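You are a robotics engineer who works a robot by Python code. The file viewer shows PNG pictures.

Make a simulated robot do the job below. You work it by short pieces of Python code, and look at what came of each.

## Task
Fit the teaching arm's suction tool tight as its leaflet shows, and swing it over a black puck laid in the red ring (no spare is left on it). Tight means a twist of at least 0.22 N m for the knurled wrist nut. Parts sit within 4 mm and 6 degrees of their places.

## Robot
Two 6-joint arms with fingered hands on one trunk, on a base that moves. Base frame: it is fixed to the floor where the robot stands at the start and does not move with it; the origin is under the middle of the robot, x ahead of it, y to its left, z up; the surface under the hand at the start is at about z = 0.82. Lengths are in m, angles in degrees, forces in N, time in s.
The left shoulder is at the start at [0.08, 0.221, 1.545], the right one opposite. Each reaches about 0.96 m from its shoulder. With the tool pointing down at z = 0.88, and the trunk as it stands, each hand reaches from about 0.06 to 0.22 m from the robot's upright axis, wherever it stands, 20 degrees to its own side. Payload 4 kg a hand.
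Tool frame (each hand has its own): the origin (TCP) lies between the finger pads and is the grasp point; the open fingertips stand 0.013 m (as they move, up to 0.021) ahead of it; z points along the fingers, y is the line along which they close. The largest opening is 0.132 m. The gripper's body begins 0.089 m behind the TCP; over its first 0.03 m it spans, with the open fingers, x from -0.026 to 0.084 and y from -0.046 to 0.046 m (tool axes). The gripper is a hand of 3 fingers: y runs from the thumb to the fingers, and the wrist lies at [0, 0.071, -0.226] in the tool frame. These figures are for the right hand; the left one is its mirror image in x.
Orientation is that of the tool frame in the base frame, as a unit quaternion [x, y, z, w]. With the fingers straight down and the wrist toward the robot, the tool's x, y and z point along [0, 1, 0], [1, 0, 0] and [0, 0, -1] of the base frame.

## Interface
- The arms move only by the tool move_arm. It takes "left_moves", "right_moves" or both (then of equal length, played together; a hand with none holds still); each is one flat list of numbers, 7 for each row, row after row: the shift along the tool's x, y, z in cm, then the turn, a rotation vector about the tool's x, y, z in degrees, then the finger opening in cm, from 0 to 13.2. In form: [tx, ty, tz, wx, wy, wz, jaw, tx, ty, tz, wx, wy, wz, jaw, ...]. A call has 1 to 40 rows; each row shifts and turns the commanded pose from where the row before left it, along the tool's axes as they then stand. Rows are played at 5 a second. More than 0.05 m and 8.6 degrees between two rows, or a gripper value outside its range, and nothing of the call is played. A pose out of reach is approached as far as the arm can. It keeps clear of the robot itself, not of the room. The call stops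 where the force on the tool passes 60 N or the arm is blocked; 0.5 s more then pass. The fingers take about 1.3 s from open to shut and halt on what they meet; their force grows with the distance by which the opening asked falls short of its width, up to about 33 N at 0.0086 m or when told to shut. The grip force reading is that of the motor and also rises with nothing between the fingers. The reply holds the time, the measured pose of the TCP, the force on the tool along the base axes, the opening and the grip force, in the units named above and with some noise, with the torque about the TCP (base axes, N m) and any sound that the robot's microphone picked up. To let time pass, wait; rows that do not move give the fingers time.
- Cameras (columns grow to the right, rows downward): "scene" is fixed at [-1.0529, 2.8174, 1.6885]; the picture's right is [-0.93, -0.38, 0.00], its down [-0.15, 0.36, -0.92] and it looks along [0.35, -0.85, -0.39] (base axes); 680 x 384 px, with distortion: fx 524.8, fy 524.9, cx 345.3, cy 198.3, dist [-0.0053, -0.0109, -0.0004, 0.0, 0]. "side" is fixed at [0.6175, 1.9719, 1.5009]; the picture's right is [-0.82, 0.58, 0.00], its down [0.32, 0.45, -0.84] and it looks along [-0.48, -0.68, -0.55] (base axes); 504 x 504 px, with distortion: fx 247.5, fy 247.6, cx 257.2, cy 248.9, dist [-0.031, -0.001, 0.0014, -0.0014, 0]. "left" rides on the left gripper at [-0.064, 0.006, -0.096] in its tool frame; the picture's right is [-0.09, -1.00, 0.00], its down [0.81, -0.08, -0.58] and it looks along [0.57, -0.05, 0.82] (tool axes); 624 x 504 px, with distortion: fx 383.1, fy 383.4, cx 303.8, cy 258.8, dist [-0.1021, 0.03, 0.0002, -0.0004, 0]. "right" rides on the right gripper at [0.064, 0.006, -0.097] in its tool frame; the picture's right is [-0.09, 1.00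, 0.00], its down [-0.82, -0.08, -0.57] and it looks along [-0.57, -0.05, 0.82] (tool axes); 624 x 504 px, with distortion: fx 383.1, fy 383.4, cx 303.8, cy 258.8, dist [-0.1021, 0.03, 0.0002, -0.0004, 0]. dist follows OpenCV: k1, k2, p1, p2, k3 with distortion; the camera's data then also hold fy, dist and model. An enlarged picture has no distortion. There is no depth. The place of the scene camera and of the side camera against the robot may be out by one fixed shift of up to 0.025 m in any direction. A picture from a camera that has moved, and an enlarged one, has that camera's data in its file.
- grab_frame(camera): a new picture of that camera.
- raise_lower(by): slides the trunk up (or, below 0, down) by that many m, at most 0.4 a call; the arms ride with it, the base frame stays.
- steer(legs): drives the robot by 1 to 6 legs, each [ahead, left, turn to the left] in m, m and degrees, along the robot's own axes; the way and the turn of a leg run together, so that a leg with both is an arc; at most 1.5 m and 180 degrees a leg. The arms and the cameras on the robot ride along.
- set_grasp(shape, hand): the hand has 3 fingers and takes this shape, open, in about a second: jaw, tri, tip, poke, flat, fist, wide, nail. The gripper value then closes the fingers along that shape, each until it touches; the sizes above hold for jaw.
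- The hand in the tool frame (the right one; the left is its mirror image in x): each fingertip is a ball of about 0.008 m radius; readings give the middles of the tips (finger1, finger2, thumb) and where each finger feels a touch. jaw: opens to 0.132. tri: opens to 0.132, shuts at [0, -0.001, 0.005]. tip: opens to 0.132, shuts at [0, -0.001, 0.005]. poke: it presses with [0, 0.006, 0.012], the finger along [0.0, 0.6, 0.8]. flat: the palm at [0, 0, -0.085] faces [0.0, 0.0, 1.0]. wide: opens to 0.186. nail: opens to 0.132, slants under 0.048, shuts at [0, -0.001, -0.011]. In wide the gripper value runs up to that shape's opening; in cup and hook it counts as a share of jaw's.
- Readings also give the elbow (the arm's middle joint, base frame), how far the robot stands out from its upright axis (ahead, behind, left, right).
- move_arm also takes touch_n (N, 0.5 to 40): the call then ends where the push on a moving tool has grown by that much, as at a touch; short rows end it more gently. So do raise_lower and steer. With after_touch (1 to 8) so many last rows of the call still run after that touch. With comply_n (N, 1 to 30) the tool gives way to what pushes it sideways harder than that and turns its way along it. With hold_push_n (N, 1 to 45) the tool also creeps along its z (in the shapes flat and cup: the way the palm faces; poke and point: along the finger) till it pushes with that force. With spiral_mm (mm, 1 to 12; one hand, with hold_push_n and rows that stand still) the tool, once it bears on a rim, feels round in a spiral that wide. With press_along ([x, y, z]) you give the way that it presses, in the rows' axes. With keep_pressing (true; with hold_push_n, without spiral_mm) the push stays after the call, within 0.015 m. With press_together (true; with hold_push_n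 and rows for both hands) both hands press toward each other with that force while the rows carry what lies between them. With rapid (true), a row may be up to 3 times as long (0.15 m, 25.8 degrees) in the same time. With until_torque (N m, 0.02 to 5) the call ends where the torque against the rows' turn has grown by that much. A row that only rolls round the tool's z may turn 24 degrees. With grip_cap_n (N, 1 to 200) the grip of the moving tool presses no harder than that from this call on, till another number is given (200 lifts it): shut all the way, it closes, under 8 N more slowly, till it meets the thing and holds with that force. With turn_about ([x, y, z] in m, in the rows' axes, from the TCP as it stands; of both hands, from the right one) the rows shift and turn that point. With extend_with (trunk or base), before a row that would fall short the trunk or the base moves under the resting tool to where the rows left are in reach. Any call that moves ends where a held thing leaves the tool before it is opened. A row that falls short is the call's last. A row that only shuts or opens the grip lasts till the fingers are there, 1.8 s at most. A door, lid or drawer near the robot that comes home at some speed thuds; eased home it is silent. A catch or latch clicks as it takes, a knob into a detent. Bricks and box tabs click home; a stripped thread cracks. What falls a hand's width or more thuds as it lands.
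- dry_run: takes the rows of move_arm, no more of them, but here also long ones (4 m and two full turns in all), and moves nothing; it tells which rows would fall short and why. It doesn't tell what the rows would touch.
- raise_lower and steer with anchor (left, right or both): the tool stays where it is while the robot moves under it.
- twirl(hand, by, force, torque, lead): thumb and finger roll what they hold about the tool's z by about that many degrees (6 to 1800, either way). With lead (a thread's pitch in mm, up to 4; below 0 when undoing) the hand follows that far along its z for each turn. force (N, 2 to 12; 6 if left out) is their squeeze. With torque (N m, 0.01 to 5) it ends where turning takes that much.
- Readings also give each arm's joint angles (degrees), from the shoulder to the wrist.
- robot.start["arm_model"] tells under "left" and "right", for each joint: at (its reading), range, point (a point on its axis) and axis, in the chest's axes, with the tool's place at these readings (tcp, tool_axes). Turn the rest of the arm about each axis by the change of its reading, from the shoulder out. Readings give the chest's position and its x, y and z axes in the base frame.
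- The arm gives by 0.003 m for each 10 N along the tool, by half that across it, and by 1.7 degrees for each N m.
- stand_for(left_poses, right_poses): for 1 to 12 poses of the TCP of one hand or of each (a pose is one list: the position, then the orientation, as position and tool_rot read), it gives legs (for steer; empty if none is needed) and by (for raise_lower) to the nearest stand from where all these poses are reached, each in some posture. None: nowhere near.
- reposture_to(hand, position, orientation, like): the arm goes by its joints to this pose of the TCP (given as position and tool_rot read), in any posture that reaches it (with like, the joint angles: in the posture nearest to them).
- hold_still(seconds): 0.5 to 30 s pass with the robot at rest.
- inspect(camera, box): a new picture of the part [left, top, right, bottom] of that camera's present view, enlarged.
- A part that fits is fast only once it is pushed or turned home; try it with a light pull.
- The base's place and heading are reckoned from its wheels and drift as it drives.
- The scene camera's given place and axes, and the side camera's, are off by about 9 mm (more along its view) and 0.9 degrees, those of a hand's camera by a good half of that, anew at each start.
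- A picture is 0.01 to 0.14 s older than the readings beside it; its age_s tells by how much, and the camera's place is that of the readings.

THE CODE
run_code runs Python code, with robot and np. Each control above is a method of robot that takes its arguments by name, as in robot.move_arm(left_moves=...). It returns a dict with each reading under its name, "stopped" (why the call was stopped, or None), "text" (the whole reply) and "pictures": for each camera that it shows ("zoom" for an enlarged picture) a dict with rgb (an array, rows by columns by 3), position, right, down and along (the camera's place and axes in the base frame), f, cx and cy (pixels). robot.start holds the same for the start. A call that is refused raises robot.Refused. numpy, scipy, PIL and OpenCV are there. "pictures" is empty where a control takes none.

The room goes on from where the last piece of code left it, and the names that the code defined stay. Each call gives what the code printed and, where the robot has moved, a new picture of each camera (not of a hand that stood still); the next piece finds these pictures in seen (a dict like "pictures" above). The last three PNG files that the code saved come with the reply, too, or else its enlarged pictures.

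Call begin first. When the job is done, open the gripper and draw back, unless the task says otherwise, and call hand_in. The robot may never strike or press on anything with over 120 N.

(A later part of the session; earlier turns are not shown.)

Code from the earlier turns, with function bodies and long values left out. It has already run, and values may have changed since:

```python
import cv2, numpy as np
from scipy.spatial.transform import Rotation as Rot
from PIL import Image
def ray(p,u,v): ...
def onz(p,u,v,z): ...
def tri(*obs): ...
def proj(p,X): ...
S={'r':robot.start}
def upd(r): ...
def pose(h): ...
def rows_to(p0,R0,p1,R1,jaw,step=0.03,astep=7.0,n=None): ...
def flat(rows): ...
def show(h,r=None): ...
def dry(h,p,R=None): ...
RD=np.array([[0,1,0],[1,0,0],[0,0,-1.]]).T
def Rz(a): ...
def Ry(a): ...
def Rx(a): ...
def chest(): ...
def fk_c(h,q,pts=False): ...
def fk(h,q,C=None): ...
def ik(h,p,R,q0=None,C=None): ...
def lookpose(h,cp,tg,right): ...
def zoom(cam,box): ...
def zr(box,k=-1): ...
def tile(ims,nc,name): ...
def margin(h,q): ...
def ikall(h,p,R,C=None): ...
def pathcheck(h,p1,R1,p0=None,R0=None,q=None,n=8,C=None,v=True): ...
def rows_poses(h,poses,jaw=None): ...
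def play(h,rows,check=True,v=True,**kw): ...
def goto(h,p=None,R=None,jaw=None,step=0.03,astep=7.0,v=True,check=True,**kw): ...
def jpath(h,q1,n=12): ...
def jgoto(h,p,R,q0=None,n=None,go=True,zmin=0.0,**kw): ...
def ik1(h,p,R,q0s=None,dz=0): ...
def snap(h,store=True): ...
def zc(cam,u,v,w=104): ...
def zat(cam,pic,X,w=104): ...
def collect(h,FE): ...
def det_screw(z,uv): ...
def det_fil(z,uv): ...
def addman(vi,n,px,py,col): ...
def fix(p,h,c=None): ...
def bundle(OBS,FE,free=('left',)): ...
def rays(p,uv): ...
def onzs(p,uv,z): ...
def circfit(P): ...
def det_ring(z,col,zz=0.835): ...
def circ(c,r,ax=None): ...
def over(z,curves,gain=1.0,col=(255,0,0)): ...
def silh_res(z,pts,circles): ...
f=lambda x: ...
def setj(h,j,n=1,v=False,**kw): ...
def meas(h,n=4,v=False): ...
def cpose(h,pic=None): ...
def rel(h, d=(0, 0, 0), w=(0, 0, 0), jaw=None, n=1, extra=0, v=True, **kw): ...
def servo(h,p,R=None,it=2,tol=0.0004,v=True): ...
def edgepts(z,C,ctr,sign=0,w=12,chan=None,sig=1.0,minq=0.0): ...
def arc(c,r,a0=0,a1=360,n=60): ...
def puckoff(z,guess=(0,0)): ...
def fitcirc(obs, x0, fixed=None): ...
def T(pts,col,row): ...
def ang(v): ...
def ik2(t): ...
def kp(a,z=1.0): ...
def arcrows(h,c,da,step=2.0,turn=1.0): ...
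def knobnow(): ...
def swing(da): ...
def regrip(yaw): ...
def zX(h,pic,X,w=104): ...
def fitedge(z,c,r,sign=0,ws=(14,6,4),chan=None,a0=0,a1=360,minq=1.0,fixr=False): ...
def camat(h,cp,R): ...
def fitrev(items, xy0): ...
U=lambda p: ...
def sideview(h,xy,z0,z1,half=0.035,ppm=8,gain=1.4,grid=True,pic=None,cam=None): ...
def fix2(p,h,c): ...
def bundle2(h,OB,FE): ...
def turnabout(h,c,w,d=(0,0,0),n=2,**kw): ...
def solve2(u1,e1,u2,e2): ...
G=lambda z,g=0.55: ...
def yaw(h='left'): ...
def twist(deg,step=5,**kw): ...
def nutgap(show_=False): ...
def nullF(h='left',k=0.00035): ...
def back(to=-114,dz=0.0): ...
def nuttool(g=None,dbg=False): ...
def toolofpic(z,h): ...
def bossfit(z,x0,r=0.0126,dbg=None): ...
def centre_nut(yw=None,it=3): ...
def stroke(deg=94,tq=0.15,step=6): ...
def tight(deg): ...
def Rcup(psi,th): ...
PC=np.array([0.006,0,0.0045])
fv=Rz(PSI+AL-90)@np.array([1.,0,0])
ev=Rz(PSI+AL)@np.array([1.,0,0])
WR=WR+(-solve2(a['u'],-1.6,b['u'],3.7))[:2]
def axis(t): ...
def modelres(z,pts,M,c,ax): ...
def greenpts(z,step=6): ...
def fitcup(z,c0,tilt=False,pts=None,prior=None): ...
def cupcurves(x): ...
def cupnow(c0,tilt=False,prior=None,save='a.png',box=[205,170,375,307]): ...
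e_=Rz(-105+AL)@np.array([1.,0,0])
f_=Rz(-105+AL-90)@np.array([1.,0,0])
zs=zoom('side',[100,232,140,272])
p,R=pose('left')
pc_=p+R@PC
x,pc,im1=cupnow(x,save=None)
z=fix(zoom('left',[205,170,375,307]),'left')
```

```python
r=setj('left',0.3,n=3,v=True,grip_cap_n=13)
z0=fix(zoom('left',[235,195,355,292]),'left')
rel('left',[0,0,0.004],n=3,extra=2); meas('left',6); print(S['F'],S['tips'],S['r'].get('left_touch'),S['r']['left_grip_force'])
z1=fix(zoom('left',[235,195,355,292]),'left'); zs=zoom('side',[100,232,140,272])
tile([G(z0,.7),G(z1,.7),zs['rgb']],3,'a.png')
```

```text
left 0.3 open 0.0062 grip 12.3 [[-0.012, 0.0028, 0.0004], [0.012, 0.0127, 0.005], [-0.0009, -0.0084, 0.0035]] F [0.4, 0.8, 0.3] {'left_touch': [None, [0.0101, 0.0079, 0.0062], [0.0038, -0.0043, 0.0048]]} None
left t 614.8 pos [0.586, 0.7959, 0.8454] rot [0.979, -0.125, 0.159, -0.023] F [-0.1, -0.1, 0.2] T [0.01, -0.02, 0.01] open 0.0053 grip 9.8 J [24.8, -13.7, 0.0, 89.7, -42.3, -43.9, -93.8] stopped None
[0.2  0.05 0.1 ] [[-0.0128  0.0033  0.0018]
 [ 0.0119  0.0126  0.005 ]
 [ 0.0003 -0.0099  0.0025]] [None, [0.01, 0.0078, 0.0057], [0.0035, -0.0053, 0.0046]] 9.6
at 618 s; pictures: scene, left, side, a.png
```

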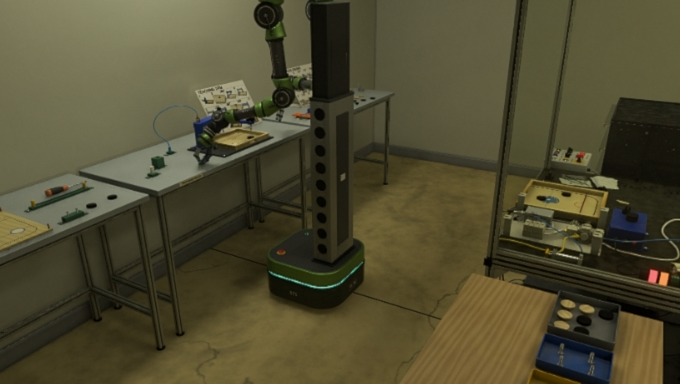

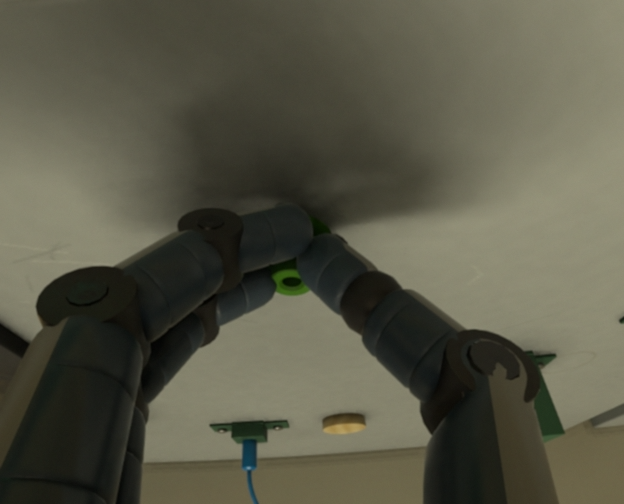

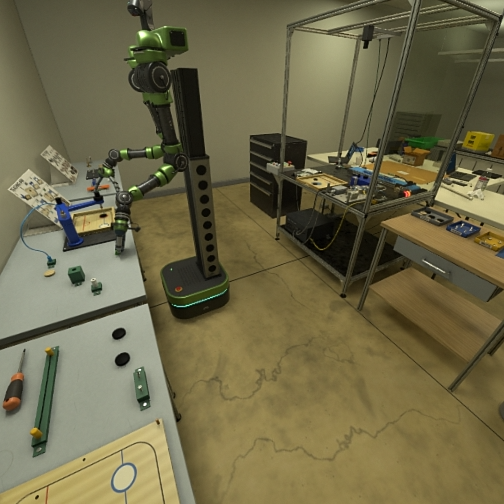

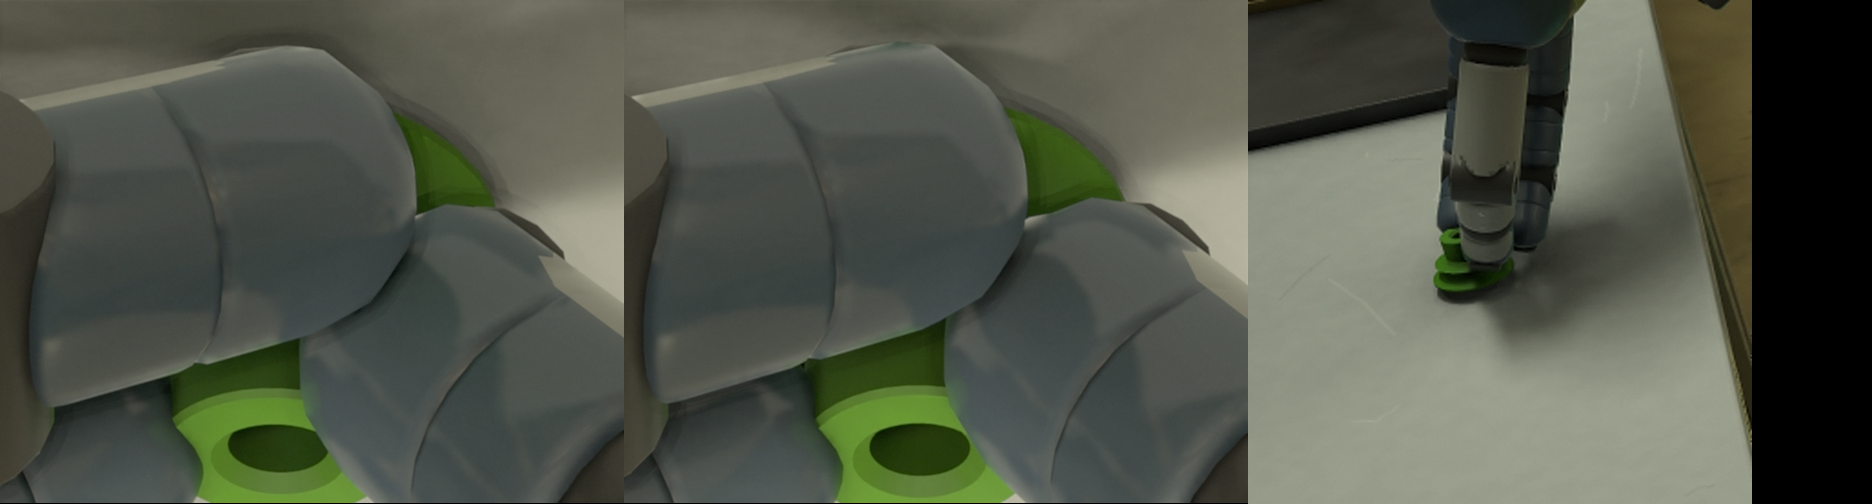

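```python
pP,RP=cpose('left'); RPICK=RP.copy()
zb=fix(zoom('left',[238,240,342,324]),'left'); ZREF=zb
Image.fromarray(G(zb,.7)).save('b.png')
rel('left',[0,0,0.03],n=5); rel('left',[-0.01,0,0.06],n=6)
def Rins(extra): return Rot.from_rotvec(np.radians(extra)*ev).as_matrix()@Rz(-30)@RPICK
CT_=np.array([0.0082,0.0004,0.0035])
jgoto('left',[0.535,0.55,0.95],Rz(10)@Rins(2),n=16,zmin=0.92)
Rc=Rins(3.0)
jgoto('left',np.r_[WR,0.905]+0.068*fv-Rc@CT_,Rc,n=16,zmin=0.895)
goto('left',np.r_[WR,0.8805]+0.028*fv-Rc@CT_,Rc,step=0.005,touch_n=2.5)
meas('left',2); print(S['tips'],S['r'].get('left_touch'))
a=sideview('right',WR+0.014*fv[:2],0.84,0.93,0.045,9); zc_=zoom('left',[238,240,342,324])
tile([a['im'],G(zc_,.7)],2,'a.png')
```

```text
left t 619.2 pos [0.586, 0.7968, 0.8751] rot [0.979, -0.125, 0.159, -0.023] F [0.1, 0.3, -0.1] T [0.01, 0.01, 0.0] open 0.005 grip 7.1 J [24.9, -15.1, 0.0, 96.0, -39.2, -47.5, -98.3] stopped None
left t 620.9 pos [0.5759, 0.7973, 0.9344] rot [0.979, -0.125, 0.158, -0.023] F [-0.1, 0.3, 0.3] T [-0.02, 0.01, 0.03] open 0.005 grip 7.0 J [25.6, -18.3, 0.0, 108.8, -34.1, -54.8, -106.4] stopped None
q [-27.9 -24.3   0.  114.8 -47.4 -75.8 -77.3] path min [0.535  0.55   0.9345] max [0.5827 0.779  0.95  ]
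left t 624.7 pos [0.5347, 0.5491, 0.9497] rot [0.939, -0.294, 0.178, 0.001] F [-0.4, 0.0, -0.8] T [0.02, -0.01, 0.0] open 0.005 grip 7.0 J [-28.6, -24.8, 0.0, 115.3, -47.8, -76.1, -76.6] stopped None
q [-55.3  -4.5   0.   90.5 -50.  -85.4 -61.6] path min [0.5233 0.348  0.9054] max [0.544  0.5378 0.9454]
left t 628.6 pos [0.524, 0.3475, 0.9053] rot [0.908, -0.376, 0.185, 0.016] F [-0.4, 0.2, -0.2] T [0.03, 0.05, 0.0] open 0.0042 grip 5.6 J [-55.8, -4.8, 0.0, 91.0, -50.1, -85.8, -61.7] stopped None
left t 631.6 pos [0.5596, 0.335, 0.882] rot [0.909, -0.372, 0.186, 0.018] F [-0.3, -0.7, -0.1] T [0.01, -0.03, -0.01] open 0.0042 grip 4.4 J [-51.8, 0.3, 0.0, 81.6, -50.5, -80.0, -60.2] stopped None
[[-0.012   0.0075  0.0039]
 [ 0.0116  0.0125  0.0063]
 [ 0.     -0.0115  0.0043]] [None, [0.01, 0.0059, 0.0064], [0.0034, -0.0061, 0.0048]]
at 633 s; pictures: scene, left, side, b.png, a.png
```

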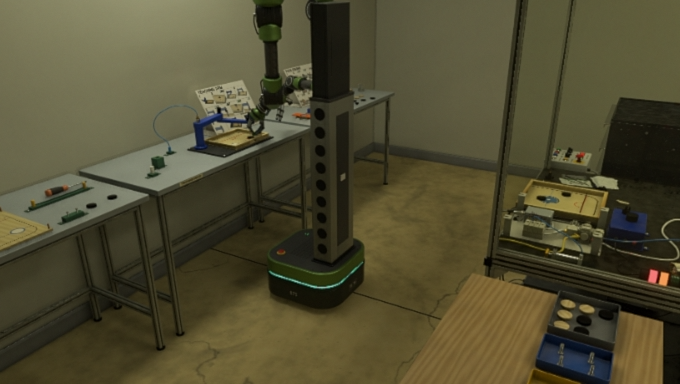

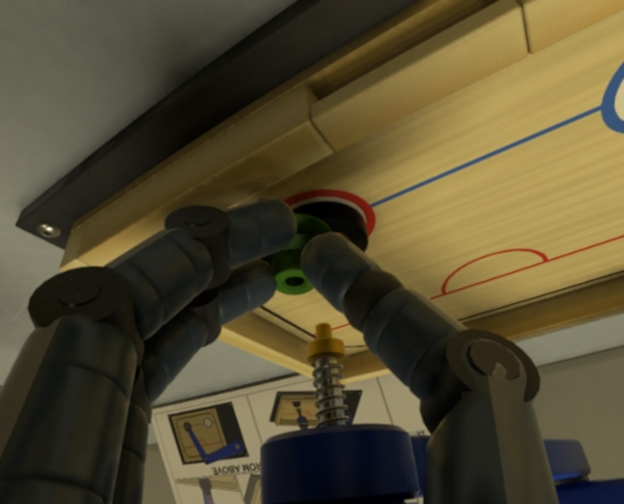

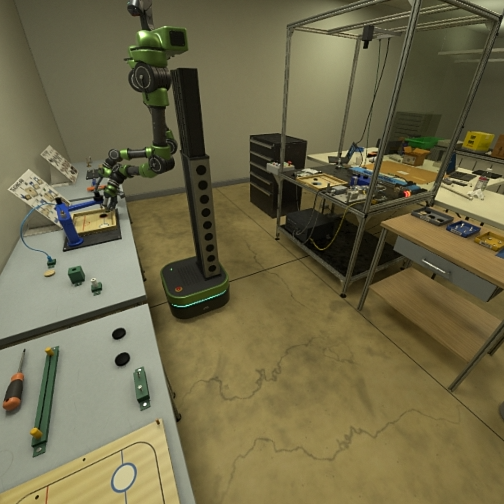

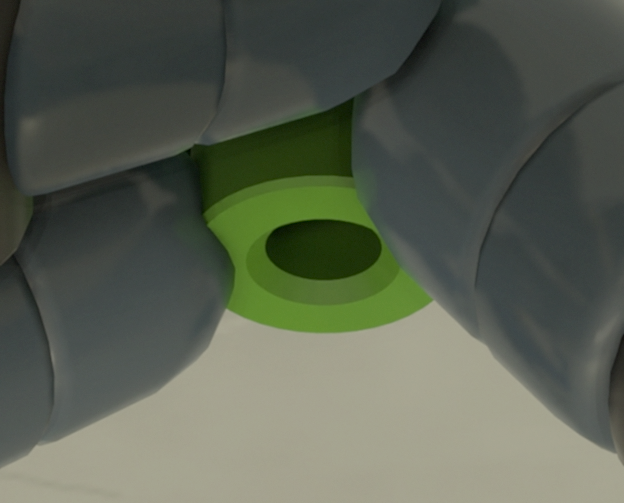

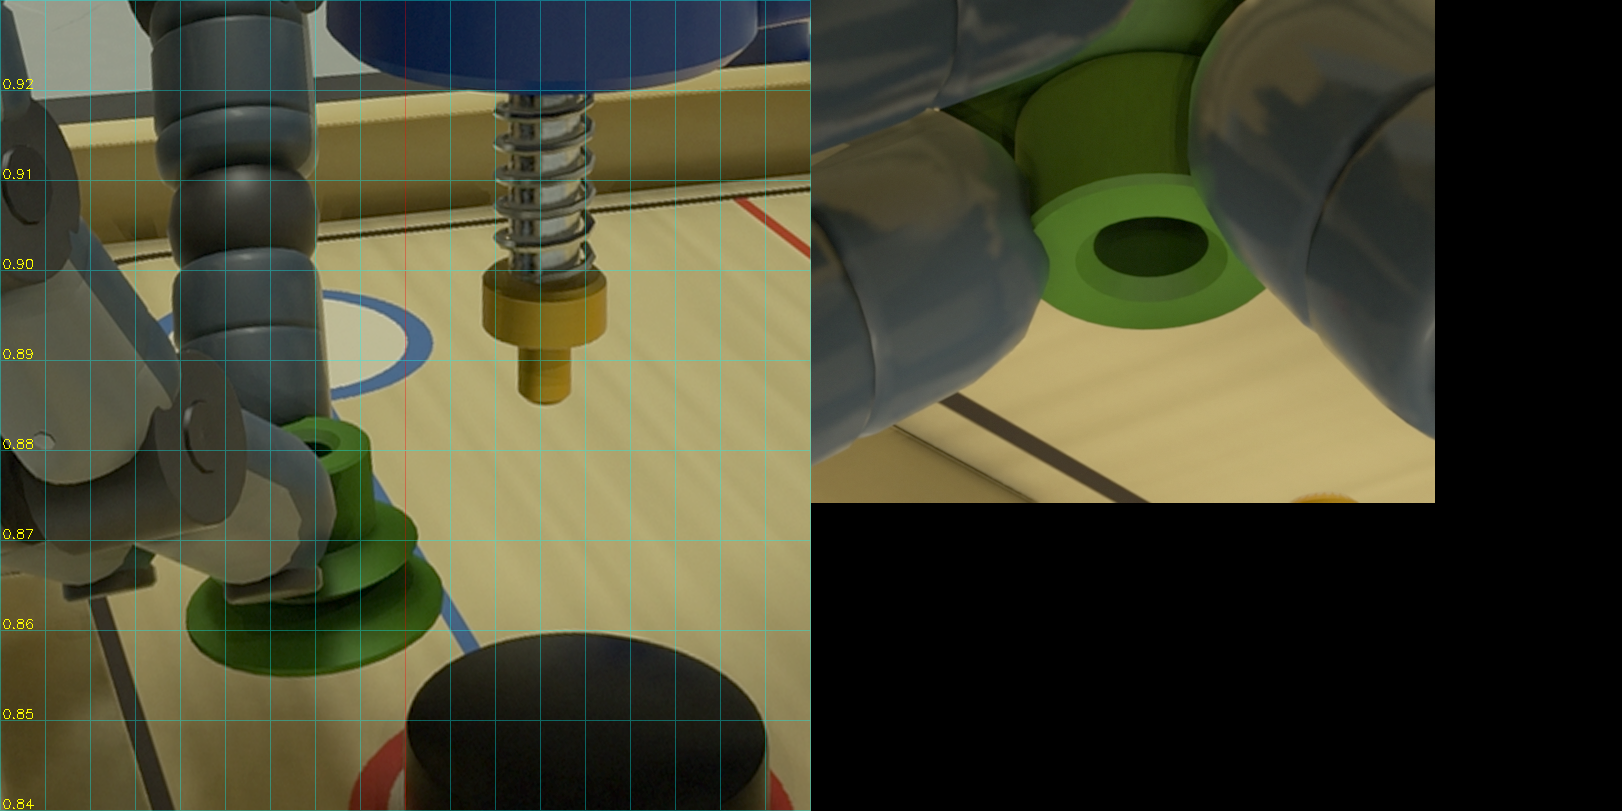

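```python
r=setj('left',0.0,n=3,v=True,grip_cap_n=13); meas('left',3); print(S['r']['left_grip_force'],S['r'].get('left_touch'))
zc1=zoom('left',[238,240,342,324])
r=goto('left',np.r_[WR,0.8805]+0.005*fv-Rc@CT_,Rc,step=0.003,touch_n=2.0); meas('left',2); print(S['F'])
a=sideview('right',WR,0.85,0.91,0.025,12); b=sideview('left',WR,0.85,0.91,0.025,12)
tile([a['im'],b['im'],G(zc1,.7)],3,'a.png')
```

```text
left 0.0 open 0.0002 grip 12.3 [[-0.0119, 0.0057, 0.005], [0.0117, 0.0055, 0.0051], [0.0001, -0.0061, 0.0042]] F [-0.4, 0.1, 0.3] {} stopped in row 3 (left hand): the held thing left the tool; the commanded pose is now the measured one
12.9 None
left t 638.2 pos [0.5822, 0.3284, 0.8804] rot [0.909, -0.373, 0.187, 0.018] F [-0.7, 0.5, -1.0] T [0.01, 0.01, -0.01] open 0.0002 grip 13.1 J [-49.6, 3.3, 0.0, 77.9, -50.7, -78.0, -61.1] stopped stopped in row 9 (left hand): the force on the tool changed by as much as was asked; the commanded pose now lies on the row's line, as far along as the tool got
[-1.3  -0.65 -1.2 ]
at 639 s; pictures: scene, left, side, a.png
```

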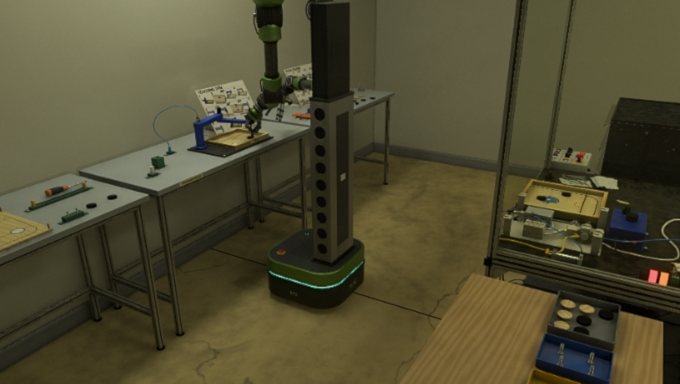

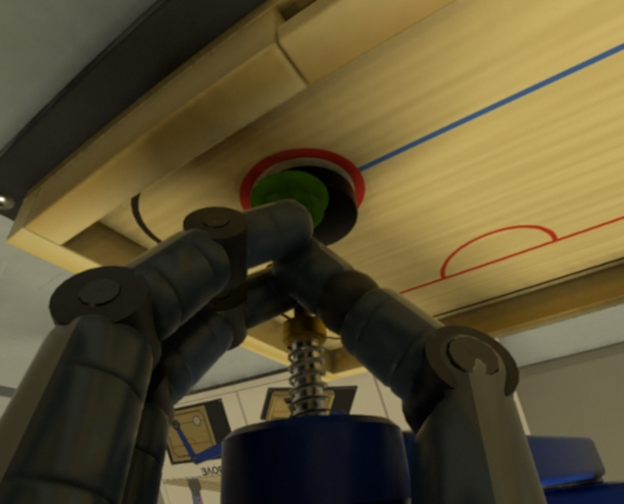

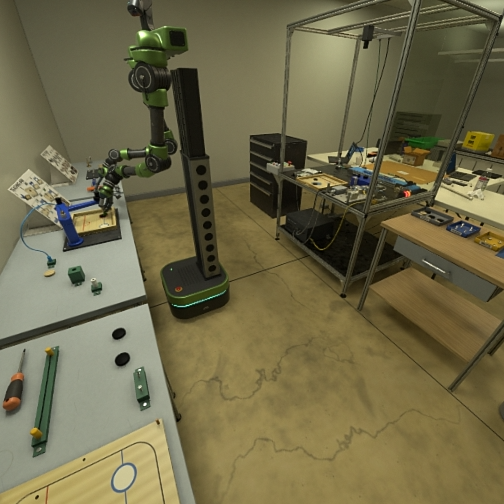

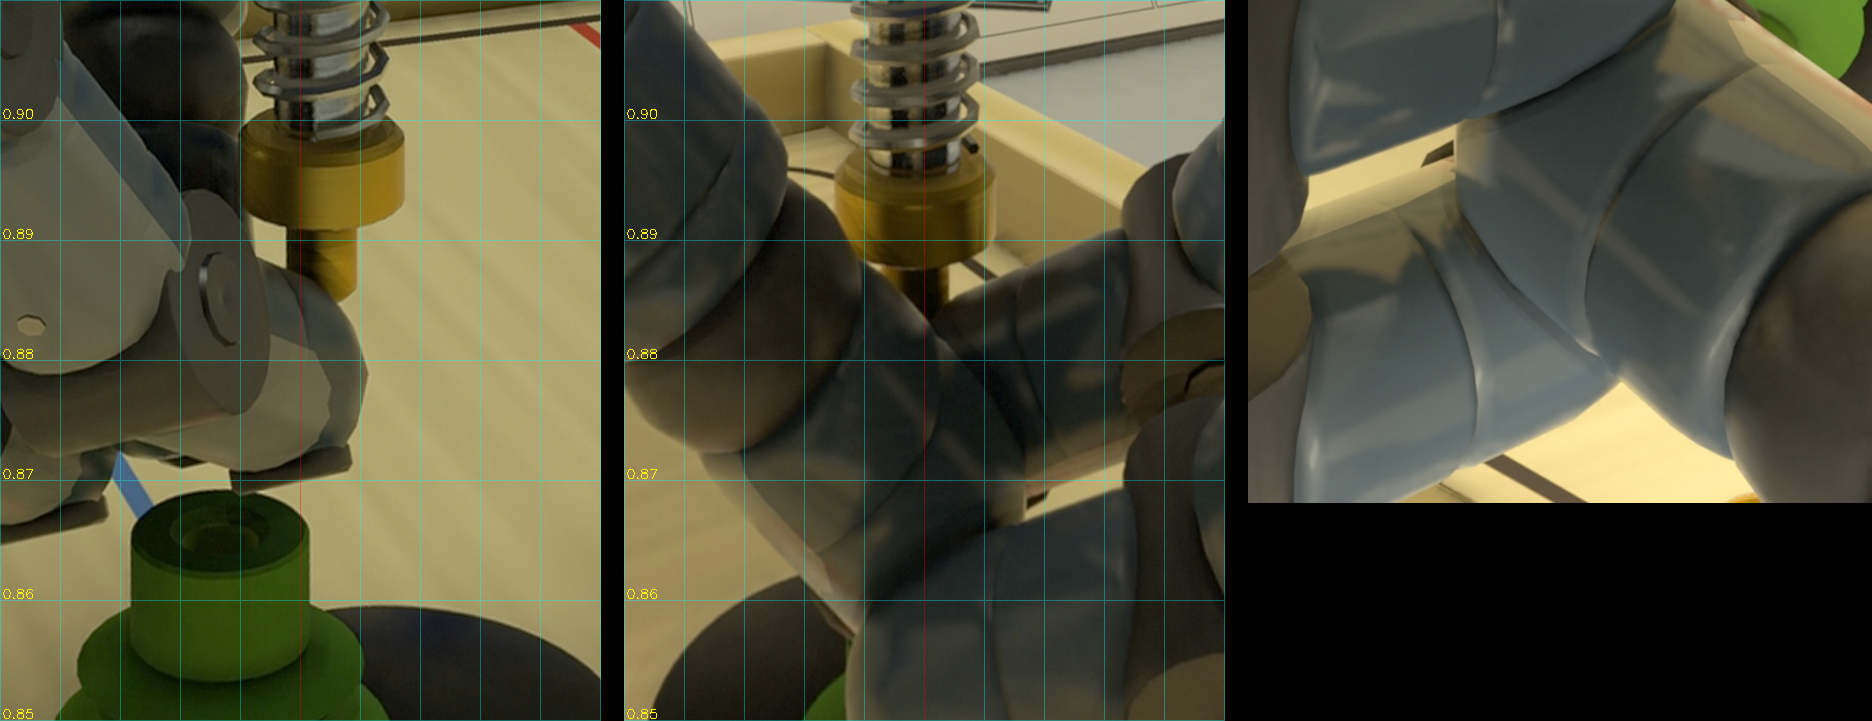

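```python
rel('left',0.012*fv,n=4,extra=1)
rel('left',0.015*fv+[0,0,0.004],n=4)
rel('left',0.04*fv+[0,0,0.035],n=5)
setj('left',7); meas('left',1)
a=sideview('right',WR,0.82,0.91,0.045,8); b=sideview('left',WR,0.82,0.91,0.045,8)
tile([a['im'],b['im']],2,'a.png')
```

```text
left t 640.4 pos [0.5714, 0.3314, 0.8803] rot [0.908, -0.377, 0.182, 0.015] F [-0.4, -0.7, -0.1] T [0.01, -0.04, 0.03] open 0.0002 grip 12.5 J [-50.5, 2.0, 0.0, 79.5, -50.7, -78.8, -61.5] stopped None
left t 641.6 pos [0.5572, 0.3376, 0.8844] rot [0.908, -0.377, 0.183, 0.015] F [0.1, 0.1, 0.2] T [0.03, 0.0, 0.01] open 0.0002 grip 12.8 J [-51.9, -0.1, 0.0, 82.7, -50.5, -80.5, -61.4] stopped None
left t 643.1 pos [0.5176, 0.3513, 0.9199] rot [0.908, -0.377, 0.183, 0.015] F [0.2, 0.6, 0.5] T [-0.01, 0.0, 0.01] open 0.0002 grip 12.7 J [-56.4, -5.9, 0.0, 94.6, -50.0, -87.9, -63.3] stopped None
at 645 s; pictures: scene, left, side, a.png
```

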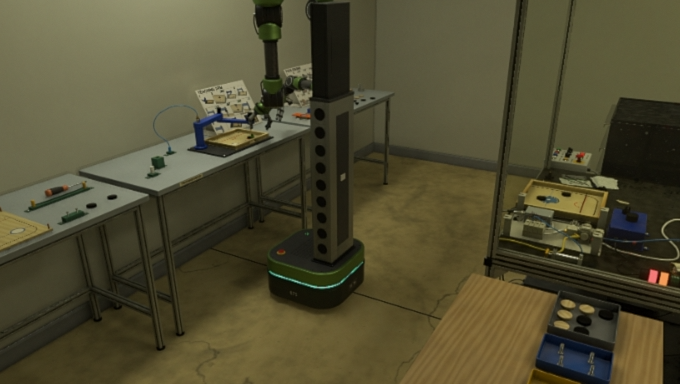

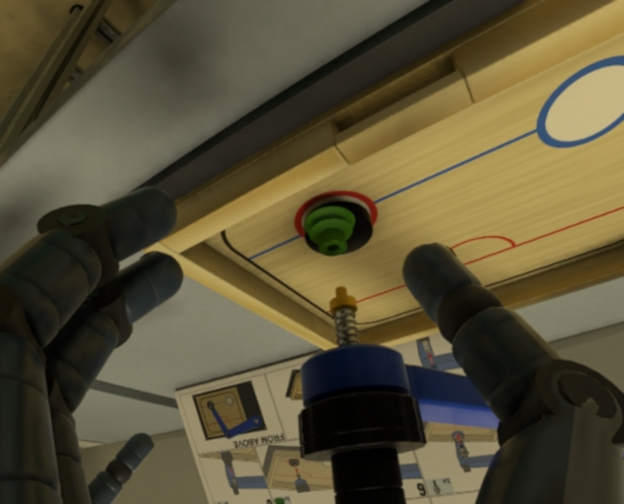

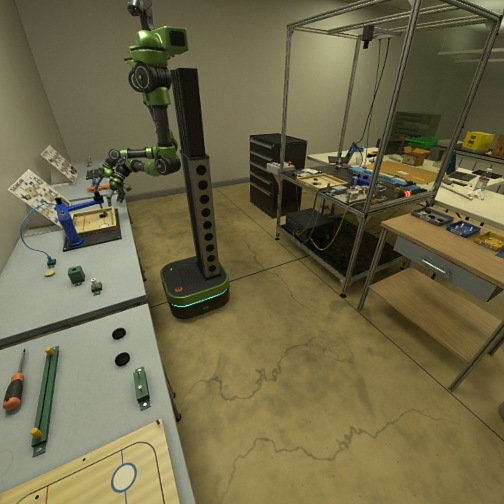

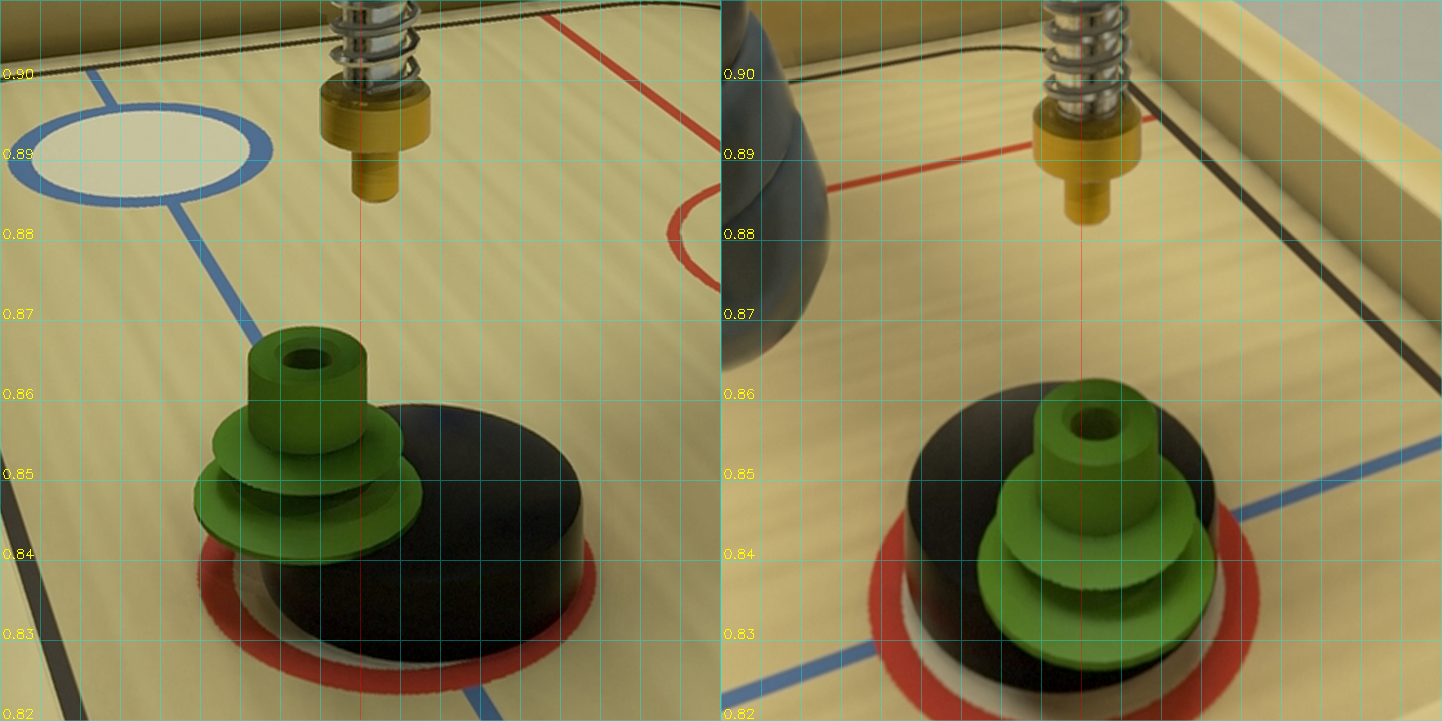

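```python
_upd=upd
def upd(r):
    S['r']=r
    if r.get('stopped') and ('left the tool' in r['stopped'] or 'blocked' in r['stopped'] or 'passed' in r['stopped']): 
        print(r['text']); raise RuntimeError(r['stopped'])
    return r
WR=WR+(-solve2(a['u'],1.8,b['u'],0.8))[:2]; print(WR)
Rk=Rz(-118)@RD
setj('left',8.0)
goto('left',[0.52,0.36,1.02],Rcup(-130,20),step=0.02)
jgoto('left',np.r_[WR,1.02]-Rk@np.array([0,0.0012,0]),Rk,zmin=1.005)
goto('left',np.r_[WR,0.963]-Rk@np.array([0,0.0012,0]),Rk,step=0.01,touch_n=4)
x=centre_nut(-118); print(x)
```

```text
[0.5952 0.3183]
left t 647.0 pos [0.5195, 0.3587, 1.0184] rot [0.926, -0.334, 0.173, -0.016] F [0.2, 0.3, 0.7] T [0.0, 0.03, 0.01] open 0.0787 grip 0.0 J [-56.7, -3.7, 0.0, 108.8, -53.1, -104.5, -74.4] stopped None
q [ -43.3   19.5    0.    83.5  -40.6 -113.8  -81.9] path min [0.5366 0.3194 1.0086] max [0.5957 0.346  1.02  ]
left t 648.4 pos [0.5949, 0.3193, 1.019] rot [0.971, -0.239, -0.001, -0.001] F [0.6, -0.3, 0.0] T [-0.01, 0.01, -0.01] open 0.0787 grip 0.1 J [-43.8, 18.9, 0.0, 84.6, -40.9, -114.5, -81.6] stopped None
left t 651.1 pos [0.5979, 0.3207, 0.9643] rot [0.97, -0.245, -0.001, -0.002] F [-0.9, 0.1, 0.8] T [-0.04, 0.0, -0.01] open 0.0787 grip 0.1 J [-43.5, 18.6, 0.0, 75.8, -38.9, -107.1, -76.1] stopped None
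numpy/_core/fromnumeric.py:3860: RuntimeWarning: Mean of empty slice.
  return _methods._mean(a, axis=axis, dtype=dtype,
numpy/_core/_methods.py:144: RuntimeWarning: invalid value encountered in scalar divide
  ret = ret.dtype.type(ret / rcount)
Traceback (most recent call last):
  File "code110", line 14, in <module>
    x=centre_nut(-118); print(x)
  File "code85", line 9, in centre_nut
    if e>0.08 or np.linalg.norm(d)>0.009: raise RuntimeError(f'bad fit {x} {e}')
                                          ^^^^^^^^^^^^^^^^^^^^^^^^^^^^^^^^^^^^^^
RuntimeError: bad fit [-0.0764  0.0072 -0.0883] nan
at 651 s; pictures: scene, left, side, 1071_zoom.png
```

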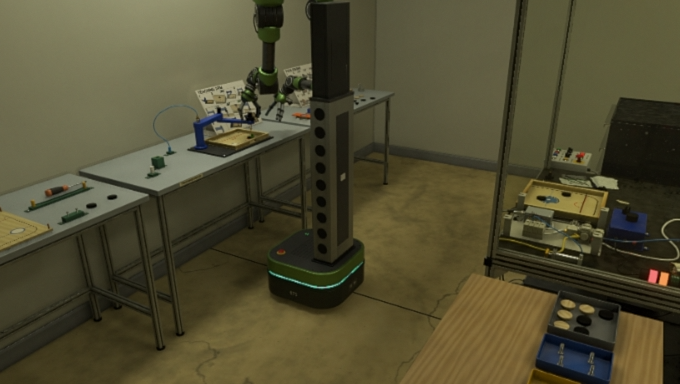

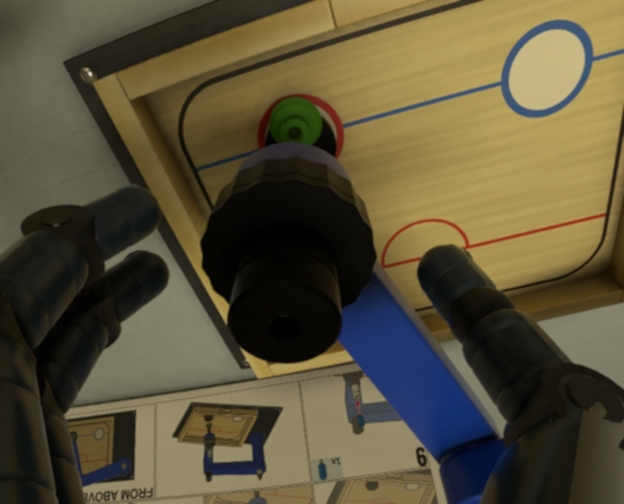

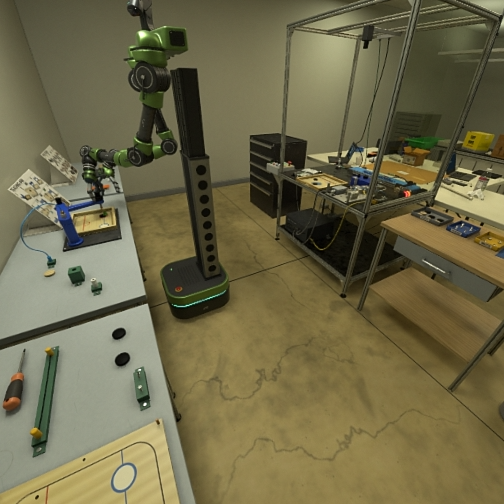

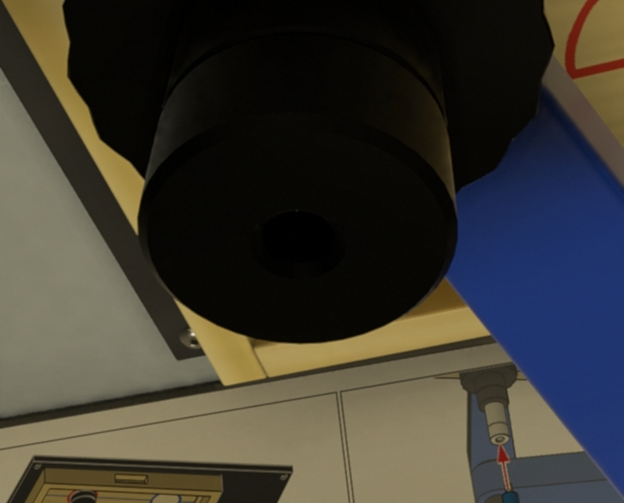

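```python
z=fix(zoom('left',[180,240,400,418]),'left'); x,e,n=bossfit(z,[-0.003,0.001,-0.027],0.0124); p,R=toolofpic(z,'left'); print(x,e,n,p+R@x)
assert e<0.08
d=R@(x-np.array([0,0.0012,0])); d[2]=0
rel('left',d+[0,0,-0.027],n=8,extra=1,touch_n=4)
setj('left',3.0,v=True,grip_cap_n=12); meas('left',2); print(S['F'],S['T'])
```

```text
[-0.0019  0.0014 -0.026 ] 0.024 60 [0.5945 0.321  0.9899]
left t 653.1 pos [0.5971, 0.3219, 0.9385] rot [0.97, -0.244, -0.001, -0.002] F [0.4, -0.1, 0.7] T [-0.02, 0.0, 0.02] open 0.0787 grip 0.1 J [-43.4, 18.7, 0.0, 71.3, -38.1, -103.6, -73.2] stopped None
left 3.0 open 0.0404 grip 11.8 [[-0.0124, 0.0283, 0.0047], [0.0122, 0.0284, 0.0053], [-0.0005, -0.0283, 0.0031]] F [0.2, -0.2, -0.3] {'left_touch': [[-0.0086, 0.0243, 0.0044], [0.0092, 0.0225, 0.0046], [-0.001, -0.021, 0.0042]]} None
[-0.55 -1.3  -0.25] [-0.025  0.045 -0.01 ]
at 656 s; pictures: scene, left, side, 1073_zoom.png
```

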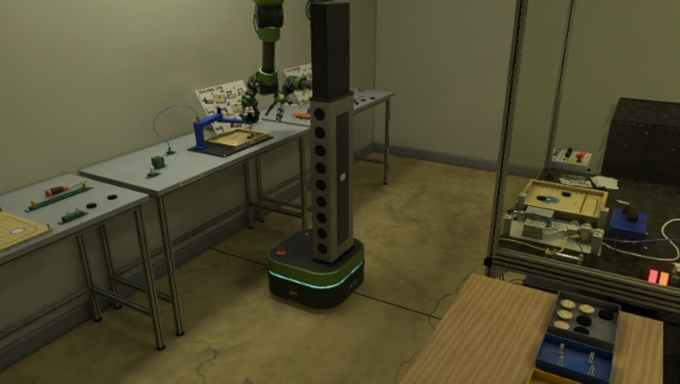

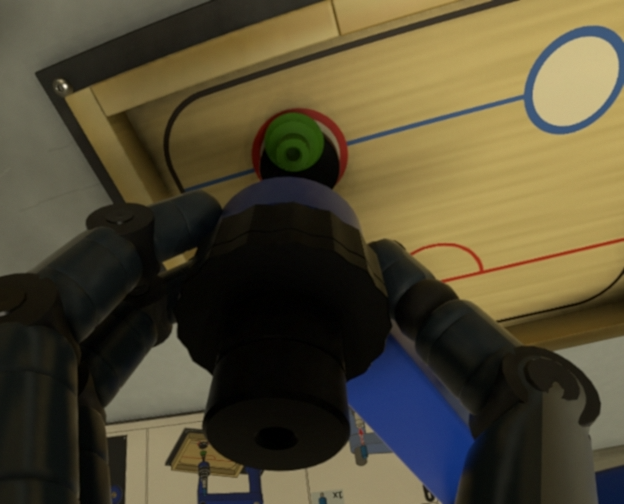

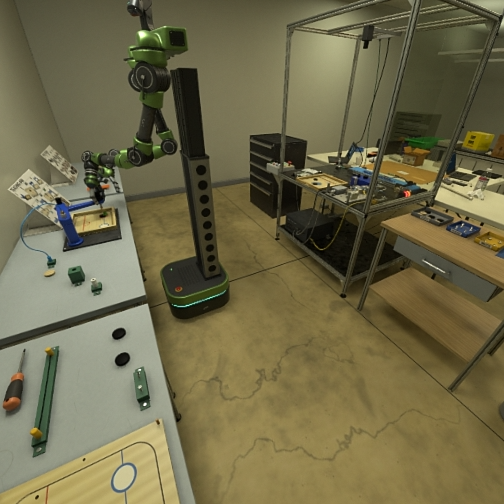

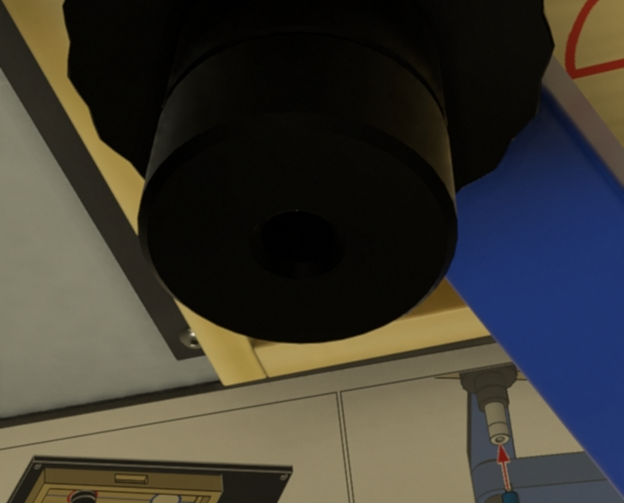

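```python
EL=np.array([0.7815,0.357])
for da in(-19,-19):
    r=play('left',arcrows('left',EL,da,1.0,1.0),touch_n=15,v=False); meas('left',2); p,R=pose('left'); k=p+R@np.array([0,0.0012,0])
    print(k,S['F'],S['T'],r['stopped'],r['left_joint angles'])
WR2=k[:2].copy()
setj('left',8.0); rel('left',[0,0,0.085],n=6)
Rt=Rz(-122)@RD; CUP=np.array([0.587,0.3185])
goto('left',np.r_[CUP,1.02],Rt,step=0.025)
setj('left',4.2)
goto('left',np.r_[CUP,0.892],Rt,step=0.015,touch_n=4); meas('left',1)
raw=zoom('left',[225,140,365,253]); z=fix(raw,'left'); p,R=cpose('left',raw)
x,e,pts=fitcup(z,np.r_[CUP,0.8455],prior=lambda x:[(x[2]-0.8445)*1e4]); print(x,e,R.T@(x-p))
Image.fromarray(over(z,cupcurves(x),1.4)).save('a.png')
```

```text
[0.5935 0.3834 0.9371] [-1.25 -3.2   0.  ] [-0.015  0.02  -0.025] None [-38.9, 6.7, 0.0, 87.3, -40.0, -91.4, -94.0]
[0.6125 0.4446 0.9364] [ 0.75 -4.65 -0.45] [-0.02  -0.025 -0.08 ] None [-29.6, -0.5, 0.0, 95.7, -34.8, -74.9, -117.3]
left t 669.1 pos [0.6147, 0.4463, 1.0222] rot [0.837, -0.547, 0.001, 0.002] F [0.1, 0.5, -0.1] T [0.0, 0.03, 0.01] open 0.0787 grip 0.0 J [-29.5, 1.0, 0.0, 108.4, -33.7, -86.8, -125.3] stopped None
left t 670.8 pos [0.5867, 0.3171, 1.0209] rot [0.962, -0.274, 0.003, -0.004] F [-0.2, -0.1, -0.2] T [0.03, 0.01, 0.0] open 0.0787 grip 0.1 J [-45.2, 17.6, 0.0, 86.5, -41.9, -113.1, -84.3] stopped None
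left t 678.0 pos [0.5857, 0.3188, 0.8902] rot [0.961, -0.276, -0.001, -0.001] F [0.5, 0.3, 0.6] T [0.0, 0.0, 0.01] open 0.0414 grip 0.1 J [-44.9, 18.8, 0.0, 63.2, -37.6, -96.0, -70.3] stopped None
[0.5873 0.3235 0.848 ] 0.72 [-0.0011 -0.0056  0.0424]
at 679 s; pictures: scene, left, side, a.png
```

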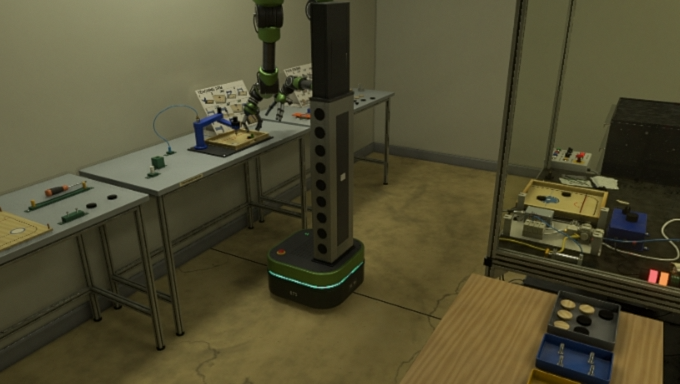

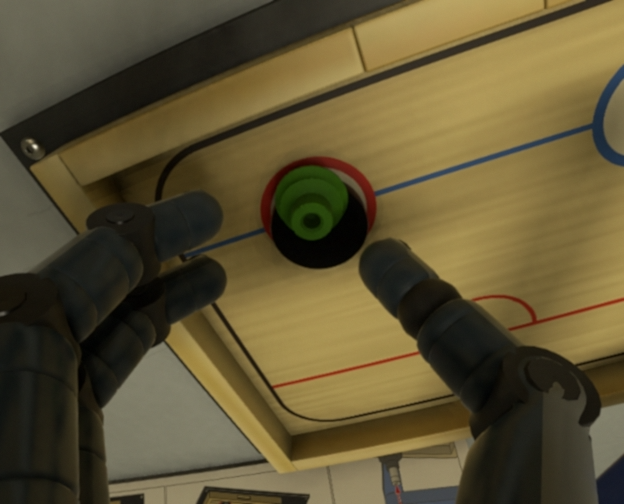

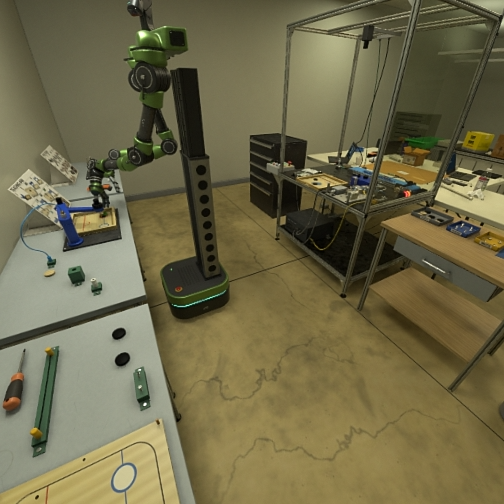

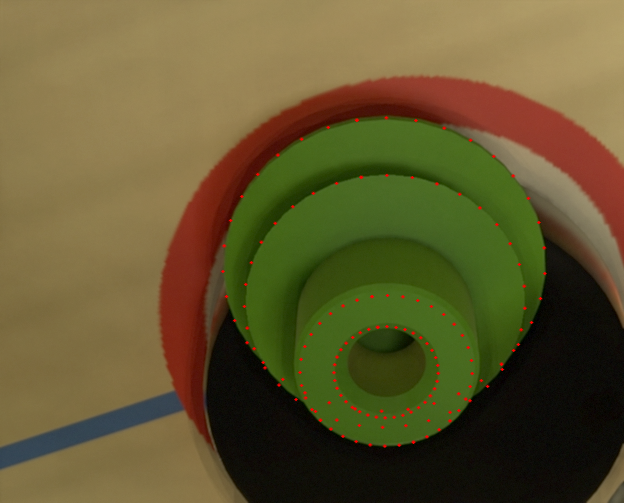

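```python
d=R@np.array([-0.0004,-0.0056-0.0022,0]); d[2]=0
rel('left',d+[0,0,-0.018],n=5,extra=2,touch_n=2); meas('left',1)
raw=zoom('left',[215,165,375,294]); z=fix(raw,'left'); p,R=cpose('left',raw)
x,e,pts=fitcup(z,x); t=R.T@(x-p); print(x,e,t,p)
Image.fromarray(over(z,cupcurves(x),1.4)).save('a.png')
```

```text
left t 680.1 pos [0.5902, 0.3259, 0.8736] rot [0.961, -0.277, -0.001, -0.001] F [0.4, 0.0, 0.7] T [-0.01, 0.03, -0.01] open 0.0414 grip 0.0 J [-43.9, 19.0, 0.0, 59.7, -37.7, -92.7, -69.1] stopped None
[0.5875 0.3235 0.8472] 0.81 [0.0002 0.0033 0.025 ] [0.5893 0.3263 0.8722]
at 681 s; pictures: scene, left, side, a.png
```

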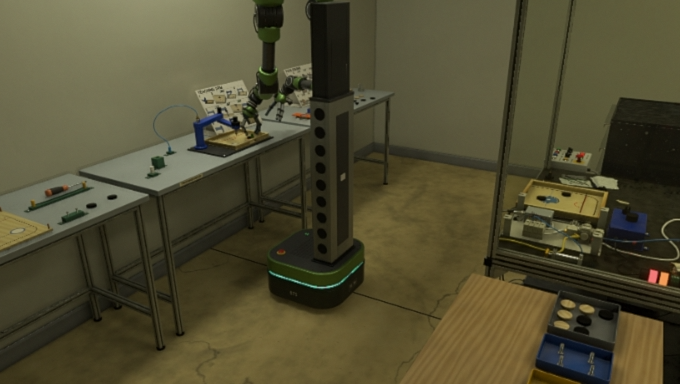

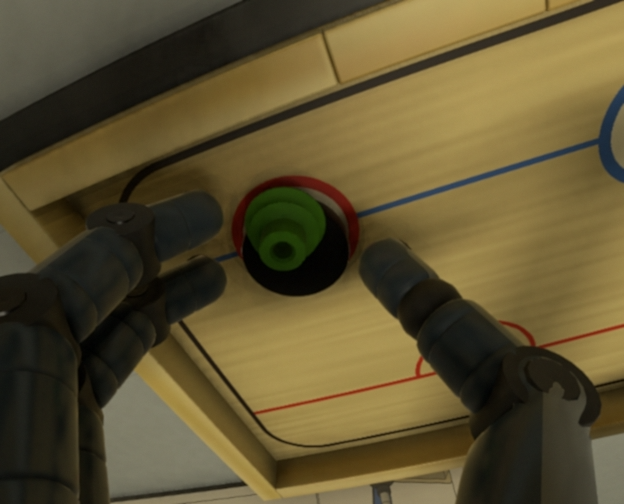

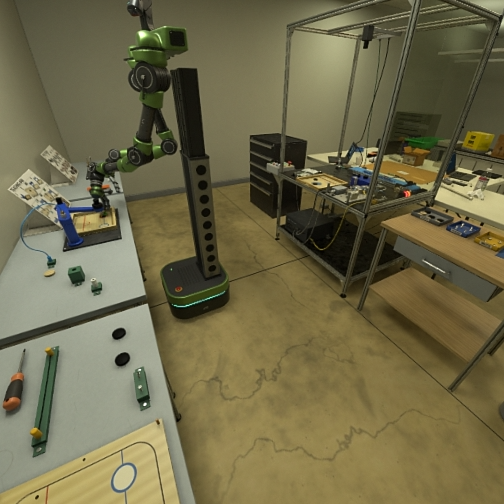

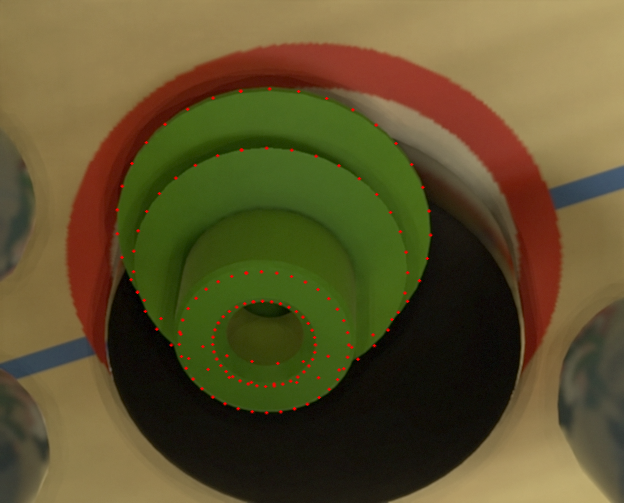

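```python
setj('left',2.8,v=True)
r=rel('left',R@np.array([0.0005,0.0006,0])*[1,1,0]+[0,0,-0.0125],n=10,touch_n=1.5); meas('left',2); print(S['F'],S['r'].get('left_touch'))
raw=zoom('left',[215,180,375,309]); z=fix(raw,'left'); p,R=cpose('left',raw)
x,e,pts=fitcup(z,x); t=R.T@(x-p); print(x,e,t,p)
a=sideview('right',x[:2],0.83,0.89,0.035,9)
tile([over(z,cupcurves(x),1.4),a['im']],2,'a.png')
```

```text
left 2.8 open 0.0286 grip 0.1 [[-0.012, 0.0211, 0.0048], [0.0124, 0.0219, 0.0057], [0.0002, -0.0221, 0.004]] F [0.3, -1.0, -0.4] {} None
left t 684.2 pos [0.5895, 0.3246, 0.8617] rot [0.961, -0.277, -0.001, -0.001] F [0.1, 1.1, -0.4] T [0.0, 0.0, 0.02] open 0.0289 grip 0.1 J [-44.0, 20.3, 0.0, 55.9, -37.6, -90.8, -67.4] stopped None
[-0.1 -0.1  0.1] None
[0.5877 0.3217 0.8467] 0.83 [-0.0019  0.0014  0.0146] [0.5901 0.3218 0.8613]
at 685 s; pictures: scene, left, side, a.png
```

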